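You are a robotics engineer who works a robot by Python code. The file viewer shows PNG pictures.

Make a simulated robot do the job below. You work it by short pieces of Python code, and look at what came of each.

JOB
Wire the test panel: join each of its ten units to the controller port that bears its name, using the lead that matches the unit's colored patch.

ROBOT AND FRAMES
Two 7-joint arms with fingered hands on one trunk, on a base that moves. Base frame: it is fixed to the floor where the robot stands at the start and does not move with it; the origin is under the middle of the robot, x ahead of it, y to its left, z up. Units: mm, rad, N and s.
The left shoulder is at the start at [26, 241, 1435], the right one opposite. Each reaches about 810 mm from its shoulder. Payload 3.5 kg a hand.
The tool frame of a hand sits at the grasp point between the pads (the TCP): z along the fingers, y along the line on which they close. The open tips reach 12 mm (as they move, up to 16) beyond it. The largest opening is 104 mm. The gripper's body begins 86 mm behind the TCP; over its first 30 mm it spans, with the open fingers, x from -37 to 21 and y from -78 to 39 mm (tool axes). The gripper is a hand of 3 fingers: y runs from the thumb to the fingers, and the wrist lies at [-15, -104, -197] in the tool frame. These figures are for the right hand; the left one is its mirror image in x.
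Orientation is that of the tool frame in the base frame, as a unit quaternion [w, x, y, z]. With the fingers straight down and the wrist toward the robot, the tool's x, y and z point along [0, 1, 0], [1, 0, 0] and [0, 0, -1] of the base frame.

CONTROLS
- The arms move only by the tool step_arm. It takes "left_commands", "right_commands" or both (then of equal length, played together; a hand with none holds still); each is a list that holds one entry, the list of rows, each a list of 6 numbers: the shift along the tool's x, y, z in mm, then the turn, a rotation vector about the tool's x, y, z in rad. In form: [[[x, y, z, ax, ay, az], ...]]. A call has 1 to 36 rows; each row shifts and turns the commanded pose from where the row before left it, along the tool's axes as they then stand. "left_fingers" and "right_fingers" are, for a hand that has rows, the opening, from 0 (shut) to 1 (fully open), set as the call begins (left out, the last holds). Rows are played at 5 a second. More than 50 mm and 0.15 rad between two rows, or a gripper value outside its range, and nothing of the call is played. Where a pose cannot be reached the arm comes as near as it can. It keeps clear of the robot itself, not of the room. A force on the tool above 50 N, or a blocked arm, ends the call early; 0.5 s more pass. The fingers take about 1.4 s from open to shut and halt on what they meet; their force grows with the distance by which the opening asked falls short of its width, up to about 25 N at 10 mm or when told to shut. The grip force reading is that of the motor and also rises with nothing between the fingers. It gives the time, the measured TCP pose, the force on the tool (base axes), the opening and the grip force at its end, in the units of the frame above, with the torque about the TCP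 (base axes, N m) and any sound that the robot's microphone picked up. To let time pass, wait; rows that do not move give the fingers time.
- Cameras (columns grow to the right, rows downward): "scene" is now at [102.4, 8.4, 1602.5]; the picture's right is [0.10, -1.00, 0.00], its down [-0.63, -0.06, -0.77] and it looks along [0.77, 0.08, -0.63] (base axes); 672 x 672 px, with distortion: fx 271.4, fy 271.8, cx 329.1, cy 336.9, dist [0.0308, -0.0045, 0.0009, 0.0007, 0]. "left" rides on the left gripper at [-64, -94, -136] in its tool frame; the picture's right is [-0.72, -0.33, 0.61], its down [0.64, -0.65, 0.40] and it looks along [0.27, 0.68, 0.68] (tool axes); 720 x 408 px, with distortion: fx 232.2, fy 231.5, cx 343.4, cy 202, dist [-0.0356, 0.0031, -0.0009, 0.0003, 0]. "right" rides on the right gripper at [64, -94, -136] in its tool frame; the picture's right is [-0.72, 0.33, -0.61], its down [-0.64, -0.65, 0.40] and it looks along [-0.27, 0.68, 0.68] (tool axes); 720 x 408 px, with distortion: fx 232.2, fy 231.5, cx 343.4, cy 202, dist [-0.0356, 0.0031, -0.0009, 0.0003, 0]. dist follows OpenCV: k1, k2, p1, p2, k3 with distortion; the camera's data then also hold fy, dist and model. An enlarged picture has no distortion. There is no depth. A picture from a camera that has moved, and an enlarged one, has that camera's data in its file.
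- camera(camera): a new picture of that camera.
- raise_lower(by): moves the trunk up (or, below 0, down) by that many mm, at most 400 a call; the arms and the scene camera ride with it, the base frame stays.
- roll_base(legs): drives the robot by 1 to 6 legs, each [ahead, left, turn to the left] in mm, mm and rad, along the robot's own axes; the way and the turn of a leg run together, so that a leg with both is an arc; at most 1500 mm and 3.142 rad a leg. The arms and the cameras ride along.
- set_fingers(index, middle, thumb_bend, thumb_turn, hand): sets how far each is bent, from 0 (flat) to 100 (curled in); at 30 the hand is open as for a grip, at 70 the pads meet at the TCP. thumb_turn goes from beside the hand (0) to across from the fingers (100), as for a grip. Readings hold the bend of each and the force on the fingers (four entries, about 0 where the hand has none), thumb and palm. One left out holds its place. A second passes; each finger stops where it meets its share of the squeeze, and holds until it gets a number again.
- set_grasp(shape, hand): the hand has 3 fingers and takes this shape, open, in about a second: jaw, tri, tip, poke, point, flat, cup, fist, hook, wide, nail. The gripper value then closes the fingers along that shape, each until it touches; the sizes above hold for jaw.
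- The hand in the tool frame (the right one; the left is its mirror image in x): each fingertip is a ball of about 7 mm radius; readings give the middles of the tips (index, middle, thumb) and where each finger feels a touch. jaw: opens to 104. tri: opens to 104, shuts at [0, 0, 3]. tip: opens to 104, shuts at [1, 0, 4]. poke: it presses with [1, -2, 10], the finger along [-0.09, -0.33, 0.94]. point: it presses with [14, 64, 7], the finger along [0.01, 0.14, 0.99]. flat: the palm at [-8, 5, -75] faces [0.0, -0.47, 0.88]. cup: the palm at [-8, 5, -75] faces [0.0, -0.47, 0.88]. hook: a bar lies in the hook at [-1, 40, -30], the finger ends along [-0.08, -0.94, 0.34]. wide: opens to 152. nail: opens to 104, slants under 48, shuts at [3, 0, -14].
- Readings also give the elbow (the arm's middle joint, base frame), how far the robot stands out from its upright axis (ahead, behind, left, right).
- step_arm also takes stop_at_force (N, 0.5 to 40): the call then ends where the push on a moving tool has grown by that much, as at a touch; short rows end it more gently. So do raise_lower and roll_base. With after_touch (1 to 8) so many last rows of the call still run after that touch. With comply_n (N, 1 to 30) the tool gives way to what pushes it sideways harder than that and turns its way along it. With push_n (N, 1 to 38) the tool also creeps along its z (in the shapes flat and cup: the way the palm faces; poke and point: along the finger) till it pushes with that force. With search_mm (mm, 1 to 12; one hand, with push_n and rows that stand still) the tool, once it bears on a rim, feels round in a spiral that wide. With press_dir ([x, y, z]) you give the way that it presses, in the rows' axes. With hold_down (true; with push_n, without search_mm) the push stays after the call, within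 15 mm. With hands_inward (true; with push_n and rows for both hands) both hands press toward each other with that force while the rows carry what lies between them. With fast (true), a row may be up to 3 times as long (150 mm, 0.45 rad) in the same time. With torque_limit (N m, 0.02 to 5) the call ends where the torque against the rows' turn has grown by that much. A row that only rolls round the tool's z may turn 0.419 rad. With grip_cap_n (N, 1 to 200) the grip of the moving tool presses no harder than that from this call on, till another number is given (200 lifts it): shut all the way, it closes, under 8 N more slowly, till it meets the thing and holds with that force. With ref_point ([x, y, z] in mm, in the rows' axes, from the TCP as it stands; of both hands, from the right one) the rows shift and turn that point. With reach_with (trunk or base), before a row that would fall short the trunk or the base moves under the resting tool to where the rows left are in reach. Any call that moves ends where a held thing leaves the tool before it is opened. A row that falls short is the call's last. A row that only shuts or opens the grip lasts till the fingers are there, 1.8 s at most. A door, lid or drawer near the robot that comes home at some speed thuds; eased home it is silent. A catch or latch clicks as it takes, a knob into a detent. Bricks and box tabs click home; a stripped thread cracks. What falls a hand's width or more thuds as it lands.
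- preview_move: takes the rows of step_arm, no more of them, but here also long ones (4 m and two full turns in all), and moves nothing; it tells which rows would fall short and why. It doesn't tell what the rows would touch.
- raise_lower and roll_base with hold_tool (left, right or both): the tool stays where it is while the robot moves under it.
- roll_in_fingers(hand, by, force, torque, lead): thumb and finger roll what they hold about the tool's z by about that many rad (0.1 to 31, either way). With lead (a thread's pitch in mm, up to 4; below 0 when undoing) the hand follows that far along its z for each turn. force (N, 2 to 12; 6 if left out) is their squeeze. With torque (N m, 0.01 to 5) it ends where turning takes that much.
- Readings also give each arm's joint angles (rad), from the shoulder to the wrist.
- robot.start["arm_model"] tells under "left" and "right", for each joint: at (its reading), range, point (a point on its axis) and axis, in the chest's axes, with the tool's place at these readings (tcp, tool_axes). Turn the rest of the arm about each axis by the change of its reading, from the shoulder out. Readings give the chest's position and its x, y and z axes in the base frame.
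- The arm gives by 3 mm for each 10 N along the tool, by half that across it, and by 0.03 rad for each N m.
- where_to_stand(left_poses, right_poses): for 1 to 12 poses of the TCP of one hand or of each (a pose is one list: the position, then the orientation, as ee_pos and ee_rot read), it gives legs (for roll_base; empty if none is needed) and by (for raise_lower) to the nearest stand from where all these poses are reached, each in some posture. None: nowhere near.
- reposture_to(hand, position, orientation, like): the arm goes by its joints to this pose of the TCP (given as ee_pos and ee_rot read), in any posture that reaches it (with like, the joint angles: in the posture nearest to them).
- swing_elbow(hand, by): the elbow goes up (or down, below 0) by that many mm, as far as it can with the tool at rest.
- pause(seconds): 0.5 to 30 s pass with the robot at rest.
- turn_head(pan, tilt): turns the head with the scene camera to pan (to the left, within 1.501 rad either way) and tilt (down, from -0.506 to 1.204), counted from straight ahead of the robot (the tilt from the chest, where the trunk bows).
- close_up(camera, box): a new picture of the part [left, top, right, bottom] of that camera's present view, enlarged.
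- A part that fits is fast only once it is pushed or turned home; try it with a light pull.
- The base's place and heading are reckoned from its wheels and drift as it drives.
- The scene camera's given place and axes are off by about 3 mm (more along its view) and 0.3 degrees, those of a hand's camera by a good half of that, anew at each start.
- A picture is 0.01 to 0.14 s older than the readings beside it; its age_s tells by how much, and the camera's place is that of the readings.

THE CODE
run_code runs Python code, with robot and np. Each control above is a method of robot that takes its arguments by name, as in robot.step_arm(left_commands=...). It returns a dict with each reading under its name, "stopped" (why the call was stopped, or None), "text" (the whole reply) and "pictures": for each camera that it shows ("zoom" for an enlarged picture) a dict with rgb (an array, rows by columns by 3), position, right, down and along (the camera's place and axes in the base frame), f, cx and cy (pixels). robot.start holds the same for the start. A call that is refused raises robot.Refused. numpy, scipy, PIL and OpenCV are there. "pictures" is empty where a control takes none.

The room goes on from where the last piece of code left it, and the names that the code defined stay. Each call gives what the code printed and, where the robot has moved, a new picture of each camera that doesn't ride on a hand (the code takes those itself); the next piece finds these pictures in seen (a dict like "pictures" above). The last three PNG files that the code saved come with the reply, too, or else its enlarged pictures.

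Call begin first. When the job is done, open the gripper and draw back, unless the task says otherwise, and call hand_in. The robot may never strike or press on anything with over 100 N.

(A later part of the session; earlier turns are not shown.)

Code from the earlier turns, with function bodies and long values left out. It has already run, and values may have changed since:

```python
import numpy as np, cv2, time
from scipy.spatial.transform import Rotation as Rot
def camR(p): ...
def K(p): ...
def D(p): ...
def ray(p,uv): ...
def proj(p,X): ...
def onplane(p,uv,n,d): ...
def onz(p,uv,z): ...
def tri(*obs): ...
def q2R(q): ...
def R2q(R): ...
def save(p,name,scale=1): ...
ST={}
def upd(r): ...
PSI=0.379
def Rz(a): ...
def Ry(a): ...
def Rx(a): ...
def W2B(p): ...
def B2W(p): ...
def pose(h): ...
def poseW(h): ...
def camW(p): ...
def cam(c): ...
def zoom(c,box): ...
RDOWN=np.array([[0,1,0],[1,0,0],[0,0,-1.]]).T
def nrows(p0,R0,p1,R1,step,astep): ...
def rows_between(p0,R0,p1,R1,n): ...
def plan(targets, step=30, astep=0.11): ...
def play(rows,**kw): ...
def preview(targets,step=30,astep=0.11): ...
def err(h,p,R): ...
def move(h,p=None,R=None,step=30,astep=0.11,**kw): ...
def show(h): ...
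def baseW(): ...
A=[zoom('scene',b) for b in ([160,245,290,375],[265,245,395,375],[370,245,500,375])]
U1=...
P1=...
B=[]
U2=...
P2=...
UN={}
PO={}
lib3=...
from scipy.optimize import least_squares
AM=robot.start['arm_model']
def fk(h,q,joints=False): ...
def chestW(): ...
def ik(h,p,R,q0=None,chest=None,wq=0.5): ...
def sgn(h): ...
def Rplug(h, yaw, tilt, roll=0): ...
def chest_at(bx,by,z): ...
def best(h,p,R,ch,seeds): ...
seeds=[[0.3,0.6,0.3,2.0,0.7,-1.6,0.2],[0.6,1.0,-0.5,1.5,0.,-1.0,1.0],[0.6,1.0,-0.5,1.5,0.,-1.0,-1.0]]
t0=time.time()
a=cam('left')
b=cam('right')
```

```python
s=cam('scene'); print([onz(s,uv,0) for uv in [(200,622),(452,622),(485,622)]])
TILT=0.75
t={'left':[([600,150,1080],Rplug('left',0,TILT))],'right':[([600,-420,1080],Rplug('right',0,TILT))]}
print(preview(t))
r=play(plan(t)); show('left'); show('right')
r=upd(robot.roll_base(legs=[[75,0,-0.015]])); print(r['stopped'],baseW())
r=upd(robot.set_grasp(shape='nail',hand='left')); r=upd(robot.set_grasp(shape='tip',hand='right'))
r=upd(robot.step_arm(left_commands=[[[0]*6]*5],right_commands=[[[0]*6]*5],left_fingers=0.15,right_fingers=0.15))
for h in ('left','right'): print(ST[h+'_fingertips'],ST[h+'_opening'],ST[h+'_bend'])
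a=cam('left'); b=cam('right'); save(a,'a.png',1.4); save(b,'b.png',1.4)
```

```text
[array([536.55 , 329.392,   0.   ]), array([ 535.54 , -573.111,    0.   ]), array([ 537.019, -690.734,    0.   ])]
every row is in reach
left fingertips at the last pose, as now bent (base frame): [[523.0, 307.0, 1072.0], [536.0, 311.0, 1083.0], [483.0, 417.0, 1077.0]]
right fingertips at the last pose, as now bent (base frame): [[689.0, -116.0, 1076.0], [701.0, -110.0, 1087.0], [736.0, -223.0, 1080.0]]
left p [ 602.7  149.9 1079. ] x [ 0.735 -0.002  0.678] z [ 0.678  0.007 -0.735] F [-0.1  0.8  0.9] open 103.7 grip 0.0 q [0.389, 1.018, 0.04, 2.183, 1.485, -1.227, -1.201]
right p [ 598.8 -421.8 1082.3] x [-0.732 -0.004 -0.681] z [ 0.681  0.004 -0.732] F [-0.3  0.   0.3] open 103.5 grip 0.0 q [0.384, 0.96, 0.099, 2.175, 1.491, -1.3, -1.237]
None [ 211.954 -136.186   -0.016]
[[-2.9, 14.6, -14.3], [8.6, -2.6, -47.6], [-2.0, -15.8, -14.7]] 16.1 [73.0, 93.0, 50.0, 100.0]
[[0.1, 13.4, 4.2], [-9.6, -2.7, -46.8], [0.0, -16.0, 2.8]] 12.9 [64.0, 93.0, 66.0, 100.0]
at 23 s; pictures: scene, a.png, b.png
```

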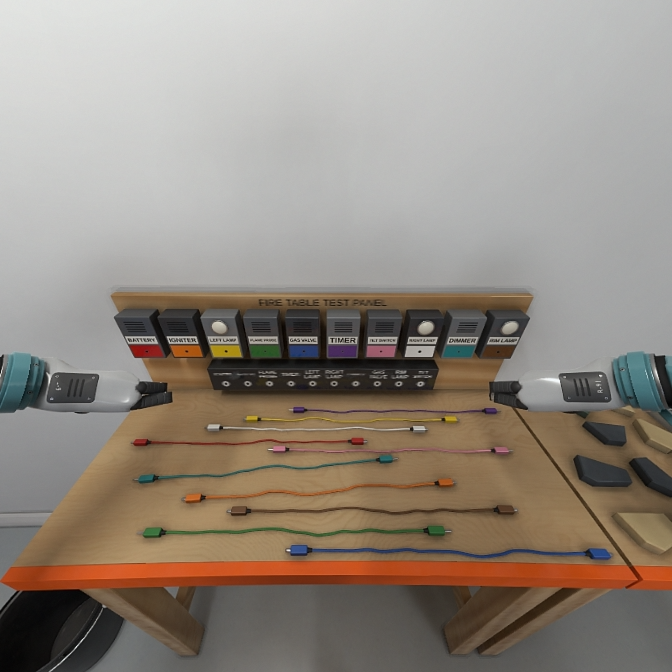

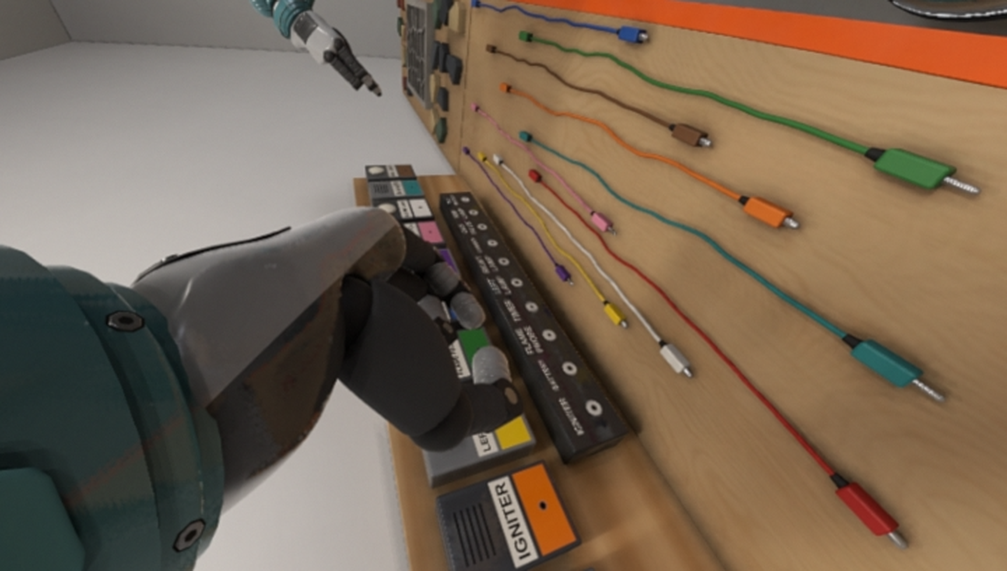

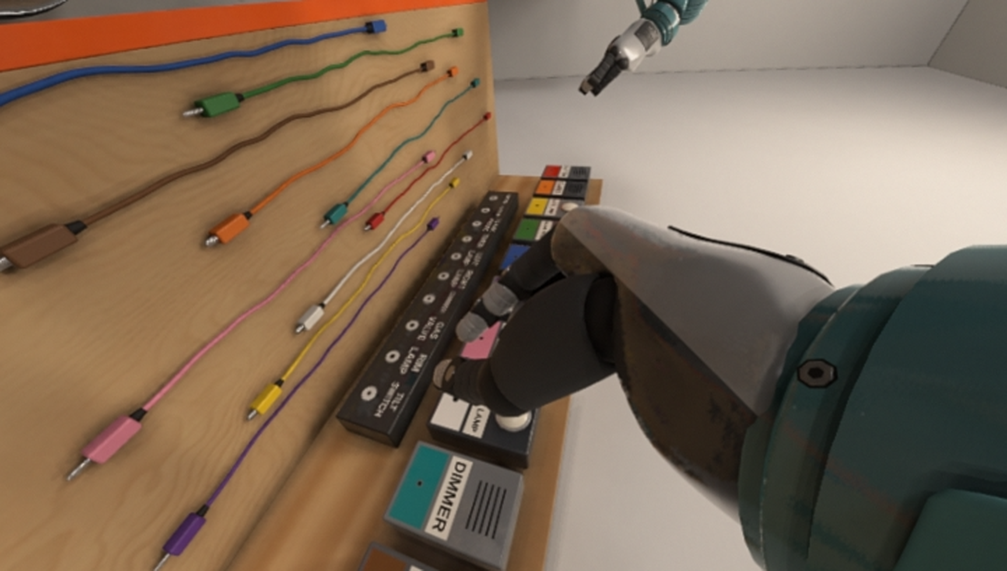

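```python
lib4=r'''
UNAMES=['BATTERY','IGNITER','LEFT LAMP','FLAME PROBE','GAS VALVE','TIMER','TILT SWITCH','RIGHT LAMP','DIMMER','RIM LAMP']
PNAMES=['IGNITER','BATTERY','FLAME PROBE','TIMER','LEFT LAMP','RIGHT LAMP','DIMMER','GAS VALVE','RIM LAMP','TILT SWITCH']
COL=dict(zip(['red','orange','yellow','green','blue','purple','pink','white','teal','brown'],UNAMES))
THIN={'FLAME PROBE','TIMER','TILT SWITCH','DIMMER'}
def rect(p,X0,e1,e2,h1,h2,res):
    a=np.arange(-h1,h1+res/2,res); b=np.arange(-h2,h2+res/2,res); Ag,Bg=np.meshgrid(a,b)
    X=np.array(X0)+Ag.reshape(-1,1)*np.array(e1)+Bg.reshape(-1,1)*np.array(e2)
    c=(X-p['position'])@camR(p); x=c[:,0]/c[:,2]; y=c[:,1]/c[:,2]; k=D(p); r2=x*x+y*y
    g=1+k[0]*r2+k[1]*r2*r2; xd=x*g+2*k[2]*x*y+k[3]*(r2+2*x*x); yd=y*g+k[2]*(r2+2*y*y)+2*k[3]*x*y
    u=(p['f']*xd+p['cx']).reshape(Ag.shape).astype(np.float32); v=(p.get('fy',p['f'])*yd+p['cy']).reshape(Ag.shape).astype(np.float32)
    u[(c[:,2]<=0).reshape(Ag.shape)]=-100
    return cv2.remap(p['rgb'],u,v,cv2.INTER_LINEAR)
SIZE={'scene':(672,672),'left':(720,408),'right':(720,408)}
def zoom_at(c,base,X,mag=6):
    uv=proj(base,X); w,h=SIZE[c]
    if (np.array(X)-base['position'])@base['along']<20 or not(0<=uv[0]<w and 0<=uv[1]<h): return None
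    bw,bh=w/mag,h/mag; l=np.clip(uv[0]-bw/2,0,w-bw); t=np.clip(uv[1]-bh/2,0,h-bh)
    return zoom(c,[l,t,l+bw,t+bh])
def sock_find(p,X0,key,srch=10,res=0.2):
    kind,name=key; e1=np.array([0,-1.,0]); e2=np.array([0,0,-1.])
    rh=2.3 if name in THIN else 3.4; T=12 if kind=='p' else 7
    im=rect(p,X0,e1,e2,srch+T,srch+T,res); g=im.max(2).astype(np.float32)
    a=np.arange(-T,T+res/2,res); r=np.hypot(*np.meshgrid(a,a)); st=lambda R:np.clip((r-R)/0.5+0.5,0,1)
    t=(st(rh)*(1-st(9.3)) if kind=='p' else st(rh)).astype(np.float32)
    m=cv2.matchTemplate(g,t,cv2.TM_CCOEFF_NORMED); _,sc,_,(i,j)=cv2.minMaxLoc(m); di=dj=0
    if 0<i<m.shape[1]-1 and 0<j<m.shape[0]-1:
        di=0.5*(m[j,i-1]-m[j,i+1])/(m[j,i-1]-2*m[j,i]+m[j,i+1]-1e-9); dj=0.5*(m[j-1,i]-m[j+1,i])/(m[j-1,i]-2*m[j,i]+m[j+1,i]-1e-9)
    else: sc=0
    X=np.array(X0)+e1*((i+di)*res-srch)+e2*((j+dj)*res-srch)
    im=im.copy(); cv2.drawMarker(im,(int(round(i+di+T/res)),int(round(j+dj+T/res))),(0,255,0),cv2.MARKER_CROSS,8,1)
    return X,sc,im
def tile(ims,cols,size=None):
    if size: ims=[cv2.resize(i,size,interpolation=cv2.INTER_AREA) for i in ims]
    h=max(i.shape[0] for i in ims); w=max(i.shape[1] for i in ims); rws=(len(ims)+cols-1)//cols
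    o=np.zeros((rws*h,cols*w,3),np.uint8)
    for k,i in enumerate(ims): o[k//cols*h:k//cols*h+i.shape[0],k%cols*w:k%cols*w+i.shape[1]]=i
    return o
'''
open('lib4.py','w').write(lib4); exec(lib4)
SOCK={}
for i,n in enumerate(UNAMES): SOCK['u',n]=np.array([875+(4.5-i)*92.5*0.022,-129+(4.5-i)*92.5,1011.5])
for i,n in enumerate(PNAMES): SOCK['p',n]=np.array([874+(4.5-i)*56.1*0.022,-129+(4.5-i)*56.1,907.])
OBS=[]
def observe(c,minsc=0.7,keys=None,maxd=900):
    base=cam(c); ims=[]; out=[]
    for key in keys or SOCK:
        X0=SOCK[key]; d=X0-base['position']
        if np.linalg.norm(d)>maxd or d[0]/np.linalg.norm(d)<0.45: continue
        z=zoom_at(c,base,X0,6)
        if z is None: continue
        X,sc,im=sock_find(z,X0,key)
        im=cv2.resize(im,(120,120)); cv2.putText(im,'%.2f'%sc,(2,12),0,0.4,(0,255,0),1); ims.append(im)
        if sc>minsc:
            o,v=ray(z,proj(z,X)); out.append(dict(c=c,key=key,o=o,v=v,R=camR(base),X=X,sc=sc))
    return out,ims
t0=time.time(); allims=[]
for c in ('scene','left','right'):
    o,ims=observe(c); OBS+=o; allims+=ims
    for k in o: print(c,k['key'],(k['X']-SOCK[k['key']]).round(1),round(k['sc'],2))
save(tile(allims,10),'a.png'); print(time.time()-t0)
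```

```text
scene ('u', 'BATTERY') [ 0.   0.8 -0.5] 0.98
scene ('u', 'IGNITER') [ 0.  -0.1 -0.2] 0.99
scene ('u', 'LEFT LAMP') [ 0.  -0.8  0.1] 0.98
scene ('u', 'FLAME PROBE') [ 0.  -1.2  0.2] 0.86
scene ('u', 'GAS VALVE') [ 0.  -1.3  0.4] 0.96
scene ('u', 'TIMER') [ 0.  -1.1  0.6] 0.89
scene ('u', 'TILT SWITCH') [ 0.  -0.6  0.8] 0.97
scene ('u', 'RIGHT LAMP') [0.  0.3 1.1] 0.98
scene ('u', 'DIMMER') [0.  1.3 1.2] 0.91
scene ('u', 'RIM LAMP') [0.  2.7 1.4] 0.88
scene ('p', 'IGNITER') [ 0.   0.3 -0.3] 0.98
scene ('p', 'BATTERY') [ 0.  -0.1 -0.1] 0.97
scene ('p', 'FLAME PROBE') [ 0.  -0.5  0.1] 0.97
scene ('p', 'TIMER') [ 0.  -0.6  0.4] 0.98
scene ('p', 'LEFT LAMP') [ 0.  -0.7  0.5] 0.98
scene ('p', 'RIGHT LAMP') [ 0.  -0.7  0.8] 0.98
scene ('p', 'DIMMER') [ 0.  -0.5  1. ] 0.98
scene ('p', 'GAS VALVE') [ 0.  -0.2  1.3] 0.98
scene ('p', 'RIM LAMP') [0.  0.  1.5] 0.98
scene ('p', 'TILT SWITCH') [0.  0.6 1.7] 0.98
left ('u', 'IGNITER') [ 0.  -7.7  3.6] 0.98
left ('u', 'TILT SWITCH') [ 0.  -0.8  5.1] 0.96
left ('u', 'RIGHT LAMP') [0.  1.2 5.5] 0.97
left ('p', 'IGNITER') [ 0.  -5.6  5. ] 0.98
left ('p', 'BATTERY') [ 0.  -4.8  5.1] 0.98
left ('p', 'FLAME PROBE') [ 0.  -4.   5.5] 0.98
left ('p', 'TIMER') [ 0.  -3.3  5.6] 0.98
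left ('p', 'LEFT LAMP') [ 0.  -2.4  5.9] 0.98
left ('p', 'RIGHT LAMP') [ 0.  -1.2  6.2] 0.98
left ('p', 'DIMMER') [ 0.  -0.4  6.5] 0.98
left ('p', 'GAS VALVE') [0.  0.7 6.7] 0.97
left ('p', 'RIM LAMP') [0.  2.1 7. ] 0.96
right ('u', 'DIMMER') [ 0.  -9.9  3.5] 0.89
45.142104625701904
at 23 s; pictures: a.png
```

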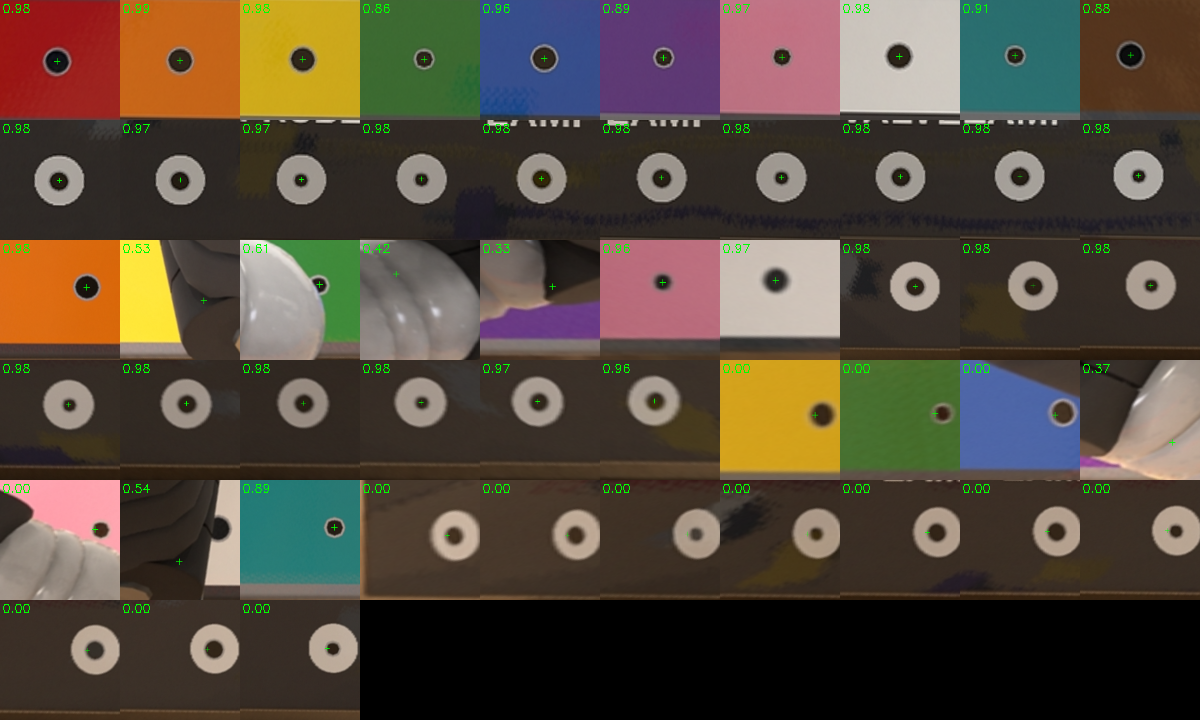

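```python
import functools
_sf=sock_find
def observe(c,minsc=0.8,keys=None,maxd=900,srch=10):
    base=cam(c); ims=[]; out=[]
    for key in keys or SOCK:
        X0=SOCK[key]; d=X0-base['position']
        if np.linalg.norm(d)>maxd or d[0]/np.linalg.norm(d)<0.45: continue
        z=zoom_at(c,base,X0,6)
        if z is None: continue
        X,sc,im=sock_find(z,X0,key,srch=srch)
        im=cv2.resize(im,(120,120)); cv2.putText(im,'%.2f'%sc,(2,12),0,0.4,(0,255,0),1); ims.append(im)
        if sc>minsc:
            o,v=ray(z,proj(z,X)); out.append(dict(c=c,key=key,o=o,v=v,R=camR(base),X=X,sc=sc,t=ST['time_s']))
    return out,ims
for k in SOCK: SOCK[k]=SOCK[k]+[0,-6,3]
o,ims=observe('right',srch=14); OBS+=o; print(len(o))
views=[((760,40,990),0.0,0.75,(760,-330,990)),((730,200,1000),0.5,0.5,(730,-460,1000)),((720,-20,1080),-0.2,0.95,(720,-280,1080))]
for pl_,yw,tl,pr_ in views:
    t={'left':[(pl_,Rplug('left',yw,tl))],'right':[(pr_,Rplug('right',-yw,tl))]}
    r=play(plan(t)); r=upd(robot.pause(seconds=0.7)); show('left'); show('right')
    for c in ('left','right'):
        o,ims=observe(c,srch=14,maxd=600); OBS+=o; print(c,len(o),len(ims))
```

```text
14
left p [760.4  40.  990. ] x [ 0.731 -0.003  0.683] z [ 0.683  0.005 -0.731] F [-0.9 -0.3 -0.3] open 16.2 grip 0.1 q [0.623, 0.667, -0.424, 1.941, 1.061, -1.121, -1.183]
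right p [ 761.  -330.6  988.5] x [-0.734  0.003 -0.679] z [ 0.679 -0.    -0.734] F [0.4 0.  0.8] open 12.9 grip 0.1 q [0.614, 0.63, -0.374, 1.888, 1.103, -1.152, -1.279]
left 10 14
right 10 14
left p [ 731.1  199.2 1000. ] x [0.769 0.423 0.479] z [ 0.423  0.224 -0.878] F [-0.4  0.5 -0.5] open 16.2 grip 0.0 q [0.457, 0.916, -0.127, 1.963, 1.11, -1.237, -0.787]
right p [ 728.6 -460.7 1002.6] x [-0.767  0.419 -0.485] z [ 0.428 -0.229 -0.875] F [-0.2 -0.1 -0.2] open 12.9 grip 0.0 q [0.517, 0.81, -0.145, 1.96, 1.045, -1.316, -0.81]
left 12 14
right 11 14
left p [ 719.7  -17.8 1081.1] x [ 0.575 -0.117  0.81 ] z [ 0.793 -0.167 -0.586] F [ 0.4 -0.4  0.8] open 16.2 grip 0.1 q [0.7, 0.663, -0.419, 2.18, 1.122, -1.159, -1.185]
right p [ 721.7 -279.6 1079.7] x [-0.575 -0.119 -0.809] z [ 0.794  0.158 -0.587] F [ 0.2 -0.1 -0.3] open 12.9 grip 0.1 q [0.681, 0.649, -0.354, 2.131, 1.19, -1.19, -1.293]
left 14 14
right 14 15
at 31 s; pictures: scene, 211_zoom.png, 212_zoom.png, 213_zoom.png
```

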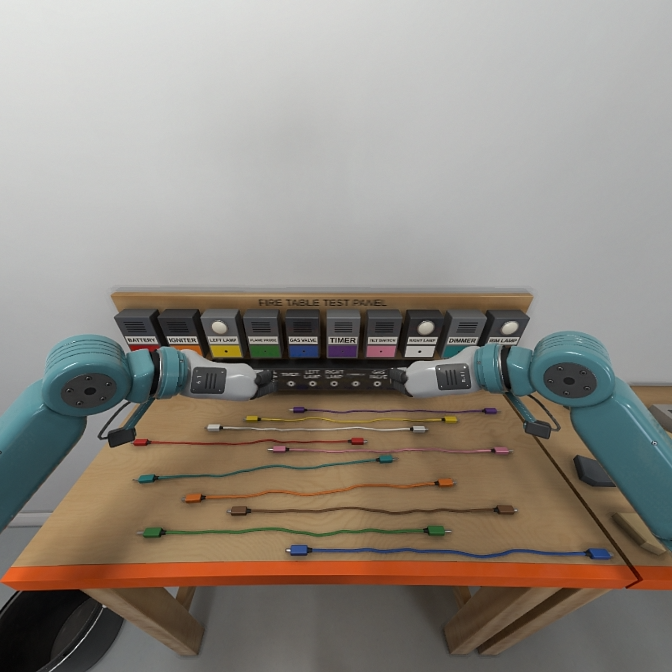

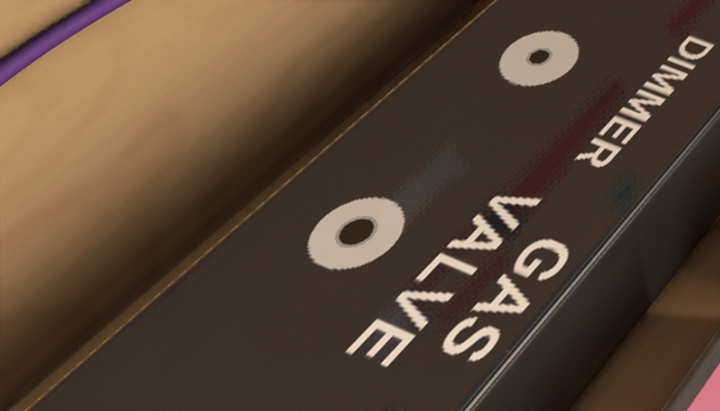

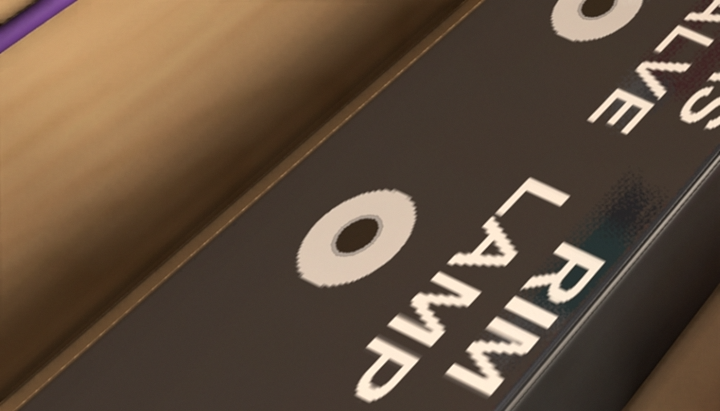

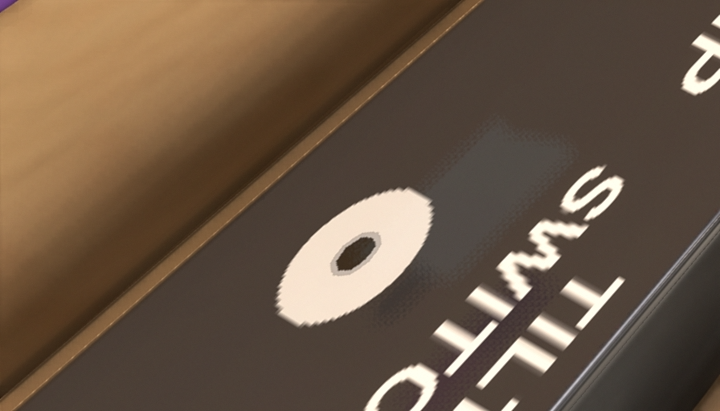

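```python
def panel(par):
    x0,y0,a,zu,zp,su,sp,dx,dy=par; S={}; e=np.array([-np.sin(a),np.cos(a),0]); n=np.array([np.cos(a),np.sin(a),0])
    for i,nm in enumerate(UNAMES): S['u',nm]=np.array([x0,y0,zu])+(4.5-i)*su*e
    for i,nm in enumerate(PNAMES): S['p',nm]=np.array([x0,y0,zp])+((4.5-i)*sp+dy)*e+dx*n
    return S
CI={'scene':0,'left':1,'right':2}
VI={}
for o in OBS: VI.setdefault((o['c'],tuple(o['o'].round(0))),len(VI))
def resid(x,wv=(1/0.6,1/0.002)):
    S=panel(x[:9]); r=[]
    for o in OBS:
        m=x[9+6*CI[o['c']]:15+6*CI[o['c']]]; k=VI[(o['c'],tuple(o['o'].round(0)))]; m=m+x[27+6*k:33+6*k]
        R=o['R']; oo=o['o']+R@m[:3]; v=Rot.from_rotvec(R@m[3:]).apply(o['v'])
        d=S[o['key']]-oo; r+=list(np.cross(v,d)/0.15)
    for c,(a,b) in zip(range(3),((4,0.006),(2,0.003),(2,0.003))):
        m=x[9+6*c:15+6*c]; r+=list(m[:3]/a)+list(m[3:]/b)
    for k in range(len(VI)):
        m=x[27+6*k:33+6*k]; r+=list(m[:3]*wv[0])+list(m[3:]*wv[1])
    return np.array(r)
x0=np.r_[875,-135,-0.022,1014,910,92.5,56.1,0,0,np.zeros(18+6*len(VI))]
sol=least_squares(resid,x0,loss='soft_l1',x_scale='jac'); x=sol.x
print(x[:9].round(4))
for c in CI: print(c,x[9+6*CI[c]:12+6*CI[c]].round(2),(x[12+6*CI[c]:15+6*CI[c]]*1000).round(1))
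for v,k in VI.items(): print(v[0],x[27+6*k:30+6*k].round(2),(x[30+6*k:33+6*k]*1000).round(1))
rr=resid(x)[:3*len(OBS)].reshape(-1,3)*0.15; print('rms',np.sqrt((rr**2).sum(1).mean()),np.sort(np.linalg.norm(rr,axis=1))[-8:])
save(cam('left'),'a.png')
```

```text
[ 880.236 -133.713   -0.017 1014.466  909.194   92.252   56.157    0.252    0.024]
scene [-0.09 -3.54  3.13] [ 1.9  4.9 -1.8]
left [-0.75  1.19 -0.34] [-2.2  2.7 -0.5]
right [ 1.49 -0.68  4.7 ] [-0.   1.5 -0. ]
scene [-0.   -0.06  0.06] [ 0.2  0.4 -0.2]
left [ 0.04  0.3  -0.24] [-0.2  0.8 -0. ]
right [ 0.88 -0.39  0.8 ] [-0.1  0.3  0.6]
left [-0.33 -0.2   0.76] [-0.5  0.2  0.9]
right [0.08 0.33 0.03] [-0.8  0.3 -0.2]
left [-0.37  0.17 -0.95] [ 0.2 -1.9 -0.2]
right [-0.38  0.78 -0.05] [ 0.1  0.4 -1.7]
left [ 0.92 -0.16  0.24] [-0.4  1.8 -0.9]
right [-0.16 -0.87 -0.33] [ 0.8 -0.4  1. ]
rms 0.060150368384836214 [0.098 0.1   0.103 0.107 0.115 0.131 0.144 0.161]
at 31 s; pictures: a.png
```

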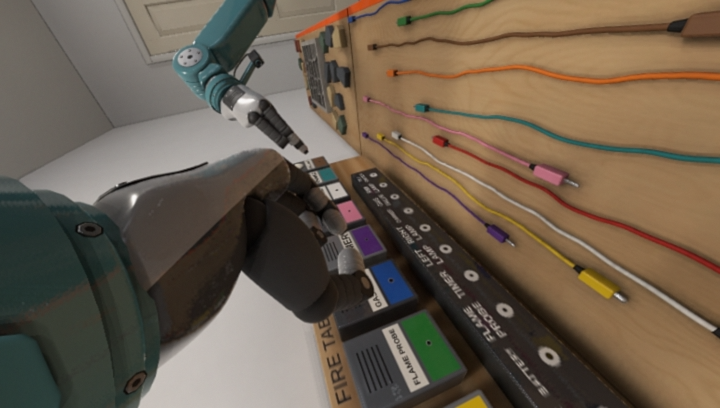

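```python
def res2(y):
    x=np.r_[y[:4],y[3]-105,92,56,0,0,y[4:]]; return resid(x,(1/0.7,1/0.002))
sol=least_squares(res2,np.r_[x[:4],x[9:]],x_scale='jac'); y=sol.x; print(y[:4])
MOUNT={c:y[4+6*CI[c]:10+6*CI[c]].copy() for c in CI}; print(MOUNT)
ZU=y[3]; ZP=ZU-105
ORG=Rz(PSI)@np.array([y[0],y[1],0]); PSI=PSI+y[2]
lib5=r'''
def B2W(p): return Rz(PSI).T@(np.array(p,float)-ORG)
def W2B(p): return Rz(PSI)@np.array(p,float)+ORG
def dW(v): return Rz(PSI).T@np.array(v,float)
def camW(p,c):
    p=dict(p); R=Rz(PSI).T@camR(p); U_,_,V_=np.linalg.svd(R); R=U_@V_; m=MOUNT[c]
    p['position']=B2W(p['position'])+R@m[:3]; R=R@Rot.from_rotvec(m[3:]).as_matrix()
    p['right'],p['down'],p['along']=R.T; return p
def cam(c): return camW(robot.camera(camera=c)['pictures'][c],c)
def zoom(c,box): return camW(robot.close_up(camera=c,box=[float(b) for b in box])['pictures']['zoom'],c)
def show(h):
    p,R=poseW(h); print(h,'p',p.round(1),'x',R[:,0].round(3),'z',R[:,2].round(3),'F',dW(ST[h+'_wrist_force']).round(1),'open',ST[h+'_opening'],'grip',ST[h+'_grip_force'],'q',np.round(ST[h+'_joint angles'],2))
'''
open('lib5.py','w').write(lib5); exec(lib5)
SOCK=panel([0,0,0,ZU,ZP,92,56,0,0])
print(PSI,ORG,baseW())
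t={'left':[([-250,330,1080],Rplug('left',0.6,0.6))],'right':[([-250,-330,1080],Rplug('right',-0.6,0.6))]}
r=play(plan(t)); r=upd(robot.pause(seconds=0.5))
s=cam('scene'); a=cam('left'); b=cam('right')
def topview(p,z=850,res=0.8,x=(-380,40),y=(-560,560)):
    return rect(p,[(x[0]+x[1])/2,(y[0]+y[1])/2,z],[0,-1,0],[-1,0,0],(y[1]-y[0])/2,(x[1]-x[0])/2,res)
za=zoom_at('left',a,[-150,150,850],3); zb=zoom_at('right',b,[-150,-300,850],3)
save(za,'a.png'); save(zb,'b.png')
zs=zoom('scene',[120,280,540,700-28]); save(topview(zs),'c.png')
```

```text
[ 878.84  -134.043   -0.017 1013.752]
{'scene': array([-0.015, -3.575,  4.17 , -0.   ,  0.005, -0.002]), 'left': array([-0.709,  0.219,  0.149, -0.001,  0.004, -0.002]), 'right': array([ 1.363, -1.628,  4.759,  0.   ,  0.   ,  0.001])}
0.36199315318682584 [866.068 200.632   0.   ] [-666.402  -13.402    0.001]
at 34 s; pictures: scene, a.png, b.png, c.png
```

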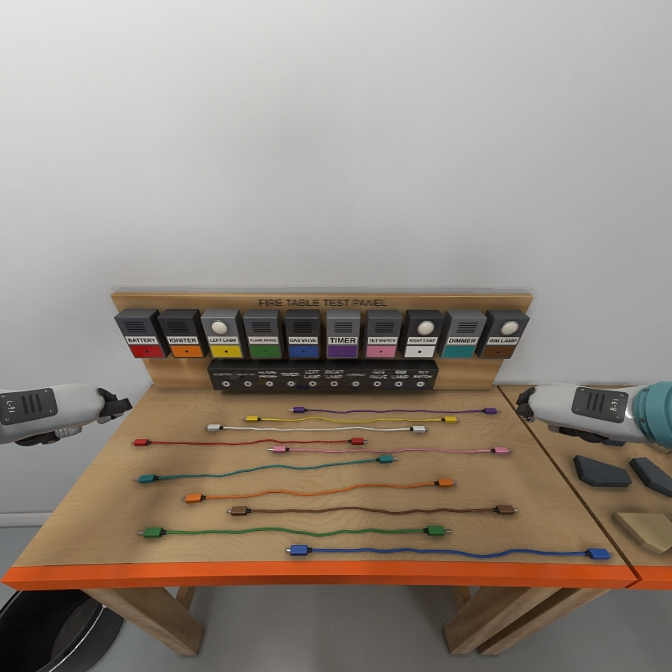

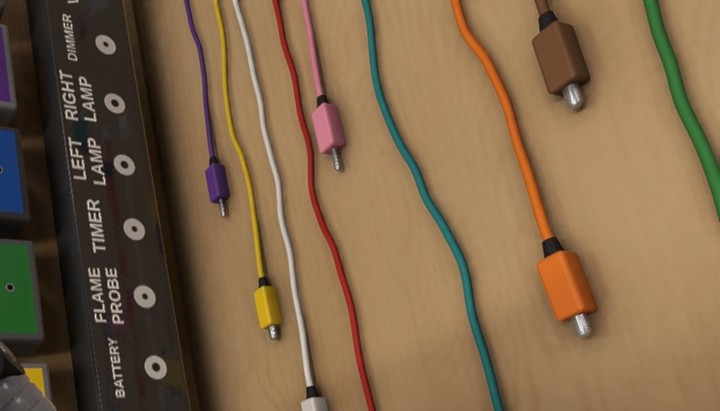

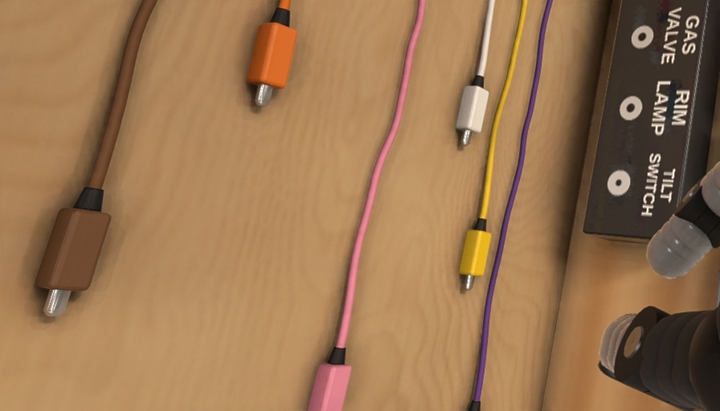

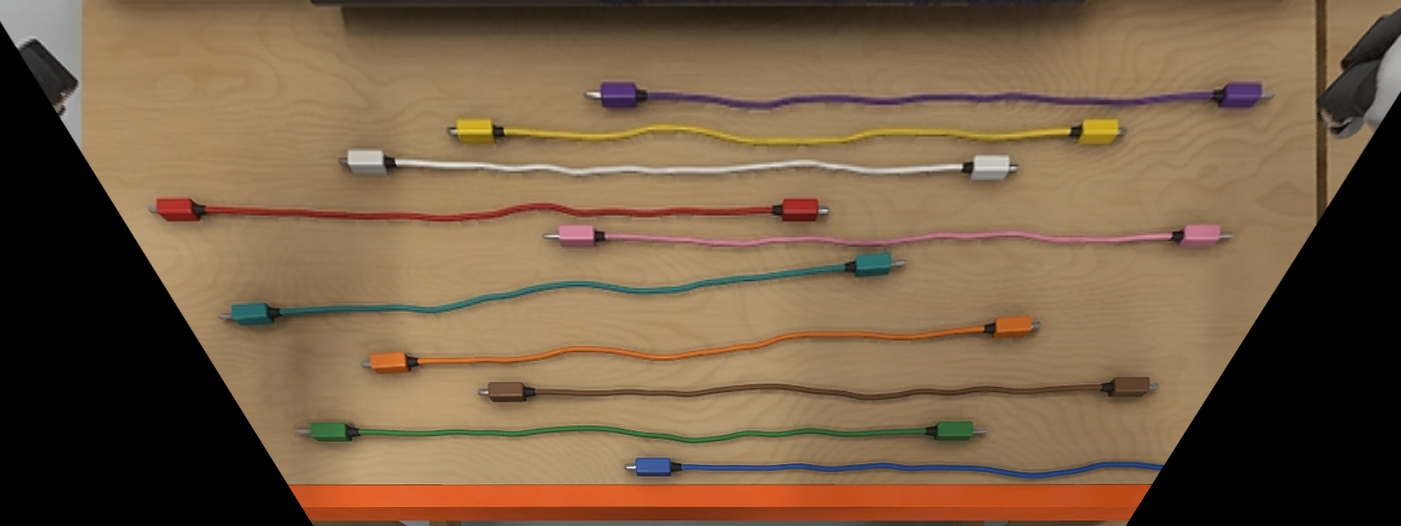

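```python
def tv2w(u,v,z=850,res=0.8,x=(-380,40),y=(-560,560)): return np.array([x[1]-v*res,y[1]-u*res,z])
Pg=tv2w(953,431); Pb=tv2w(1131,387); print(Pg,Pb)
Z={}
for nm,P in (('g',Pg),('b',Pb)):
    Z[nm]=[zoom_at('scene',s,P,8),zoom_at('right',b,P,6)]
ims=[]
for nm,P in (('g',Pg),('b',Pb)):
    for z in Z[nm]:
        if z is None: continue
        im=rect(z,P,[0,-1,0],[-1,0,0],35,20,0.1).copy()
        for k in range(0,701,100): cv2.line(im,(k,0),(k,8),(255,0,0),1)
        ims.append(im); print(nm,(z['position']-P))
save(tile(ims,2),'a.png')
```

```text
[-304.8 -202.4  850. ] [-269.6 -344.8  850. ]
g [-209.795  191.446  559.088]
g [-101.371 -129.754  301.071]
b [-244.995  333.846  559.088]
b [-136.571   12.646  301.071]
at 34 s; pictures: a.png
```

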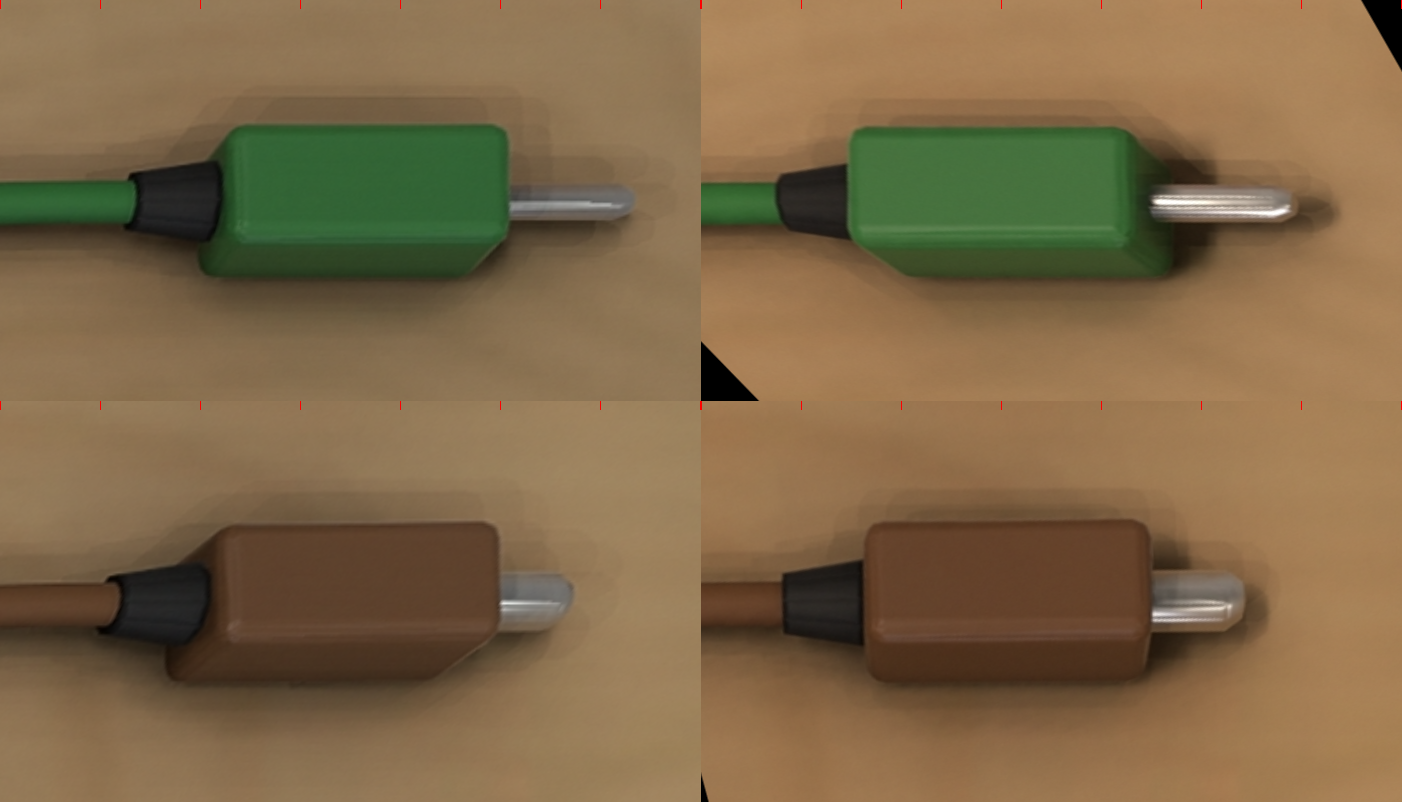

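```python
r=upd(robot.set_grasp(shape='tip',hand='left'))
t={'left':[([-180,80,1060],Rplug('left',0,0.75))],'right':[([-300,-220,1050],RDOWN)]}
print(preview(t))
r=play(plan(t),left_fingers=0.22,right_fingers=0.22); r=upd(robot.pause(seconds=0.5)); show('left'); show('right')
for h in ('left','right'): print(ST[h+'_fingertips'],ST[h+'_bend'])
a=cam('left'); p,R=poseW('right')
z=zoom_at('left',a,p+R@[0,-30,-80],2)
def grid(im,h1,h2,res,stp=10,c1=0,c2=0):
    im=im.copy(); ov=im.copy()
    for a_ in np.arange(-500,500,stp):
        u=int(round((a_-c1+h1)/res)); v=int(round((a_-c2+h2)/res)); col=(255,0,0) if a_==0 else (0,255,255)
        cv2.line(ov,(u,0),(u,im.shape[0]),col,1); cv2.line(ov,(0,v),(im.shape[1],v),col,1)
        if a_%(2*stp)==0:
            cv2.putText(im,str(a_),(u+2,12),0,0.4,(255,0,0),1); cv2.putText(ov,str(a_),(u+2,12),0,0.4,(255,0,0),1)
            cv2.putText(im,str(a_),(2,v-2),0,0.4,(255,0,0),1); cv2.putText(ov,str(a_),(2,v-2),0,0.4,(255,0,0),1)
    return cv2.addWeighted(im,0.7,ov,0.3,0)
im=rect(z,p+R@[0,-30,-80],R[:,1],R[:,2],110,110,0.25); save(grid(im,110,110,0.25,10,-30,-80),'a.png'); print(R.T@(z['position']-p))
save(a,'b.png',1.4)
```

```text
right hand would fall short: row 1, 2, 3, 4 (row 1: joint 4 at its end (1 is at the shoulder); short by 16.0 mm and 0.14 rad; the last pose is in reach with the trunk moved by 100.0 mm; with reach_with the robot looks for a place from which the rows are in reach)
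left fingertips at the last pose, as now bent (base frame): [[692.0, 159.0, 1057.0], [645.0, 206.0, 1101.0], [650.0, 265.0, 1058.0]]
right fingertips at the last pose, as now bent (base frame): [[675.0, -106.0, 1048.0], [662.0, -120.0, 1099.0], [647.0, -116.0, 1049.0]]
left p [-238.6  284.6 1075. ] x [0.708 0.388 0.59 ] z [ 0.523  0.274 -0.807] F [ 0.  -0.2  0. ] open 26.3 grip 6.1 q [ 0.33  1.    0.08  2.46  1.07 -1.39 -0.49]
right p [-254.1 -315.2 1072.7] x [-0.64   0.587 -0.495] z [ 0.39  -0.308 -0.868] F [ 0.1  0.2 -0.4] open 20.1 grip 0.1 q [ 0.35  0.91  0.12  2.51  0.99 -1.6  -0.27]
[[0.7, 19.5, 3.9], [8.6, -2.6, -47.6], [0.6, -21.2, 3.1]] [60.0, 93.0, 60.0, 100.0]
[[0.1, 17.6, 3.7], [-9.6, -2.7, -46.8], [0.1, -18.8, 3.5]] [61.0, 93.0, 62.0, 100.0]
Traceback (most recent call last):
  File "code18", line 18, in <module>
    im=rect(z,p+R@[0,-30,-80],R[:,1],R[:,2],110,110,0.25); save(grid(im,110,110,0.25,10,-30,-80),'a.png'); print(R.T@(z['position']-p))
TypeError: 'NoneType' object is not subscriptable
at 36 s; pictures: scene
```

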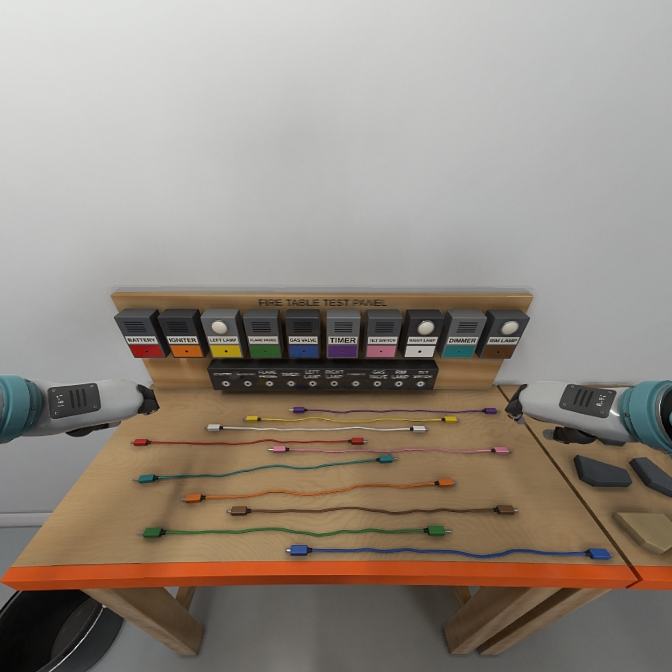

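```python
lib6=r'''
def play(rows,**kw):
    n=len(next(iter(rows.values()))); r=None
    for i in range(0,n,36):
        r=upd(robot.step_arm(**{h+'_commands':[rows[h][i:i+36]] for h in rows},**kw))
        ex=extra(r)
        if ex: print('NOTE',ex)
        if r['stopped']: print('STOPPED',r['stopped']); break
    return r
KNOWN=('time_s','left_','right_','trunk travel','robot x','stands out','chest ','head pan')
def extra(r): return [l for l in r['text'].split('\n') if l and not l.startswith(KNOWN)]
def go(t,step=30,astep=0.11,tol=8,check=True,**kw):
    if check:
        pv=preview(t,step,astep)
        if 'every row is in reach' not in pv: raise RuntimeError(pv)
    r=play(plan(t,step,astep),**kw)
    for h in t:
        p,R=t[h][-1]
        if p is not None and tol and np.linalg.norm(poseW(h)[0]-p)>tol: show(h); raise RuntimeError('%s hand short of %s'%(h,p))
    return r
def grid(im,h1,h2,res,stp=10,c1=0,c2=0,al=0.3):
    im=im.copy(); ov=im.copy()
    for a_ in np.arange(-600,600,stp):
        u=int(round((a_-c1+h1)/res)); v=int(round((a_-c2+h2)/res)); col=(255,0,0) if a_==0 else (0,255,255)
        cv2.line(ov,(u,0),(u,im.shape[0]),col,1); cv2.line(ov,(0,v),(im.shape[1],v),col,1)
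        if a_%(2*stp)==0:
            for I in (im,ov): cv2.putText(I,str(a_),(u+2,12),0,0.4,(255,0,0),1); cv2.putText(I,str(a_),(2,v-2),0,0.4,(255,0,0),1)
    return cv2.addWeighted(im,1-al,ov,al,0)
'''
open('lib6.py','w').write(lib6); exec(lib6)
t={'left':[([-150,150,1020],Rplug('left',0,0.6))],'right':[([-170,-200,990],RDOWN)]}
r=go(t,left_fingers=0.22,right_fingers=0.22); r=upd(robot.pause(seconds=0.5)); show('left'); show('right')
for h in ('left','right'): print(ST[h+'_fingertips'],ST[h+'_bend'])
a=cam('left'); p,R=poseW('right'); save(a,'b.png',1.4)
z=zoom_at('left',a,p+R@[0,-30,-60],2)
im=rect(z,p+R@[0,-30,-80],R[:,1],R[:,2],110,110,0.25); save(grid(im,110,110,0.25,10,-30,-80),'a.png'); print(R.T@(z['position']-p))
```

```text
NOTE ["left joints allow a turn about the tool's z of: [3.665, -1.571]", "right joints allow a turn about the tool's z of: [0.349, -3.84]"]
left p [-149.6  148.5 1021.5] x [ 0.825 -0.004  0.565] z [ 0.565  0.007 -0.825] F [ 0.7 -0.2 -0.3] open 23.0 grip 0.0 q [ 0.76  0.66 -0.48  2.    1.13 -1.31 -0.98]
right p [-169.8 -198.3  993. ] x [0.001 1.    0.002] z [-0.001  0.002 -1.   ] F [-0.6  0.2 -0.2] open 20.1 grip 0.1 q [ 0.66  0.37 -0.41  2.1   0.31 -1.85  0.55]
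[[-0.2, 18.0, 3.2], [8.6, -2.6, -47.6], [0.6, -19.5, 3.0]] [61.0, 93.0, 61.0, 100.0]
[[0.1, 17.6, 3.7], [-9.6, -2.7, -46.8], [0.1, -18.8, 3.5]] [61.0, 93.0, 62.0, 100.0]
[ 441.2   -111.777 -102.239]
at 39 s; pictures: scene, b.png, a.png
```

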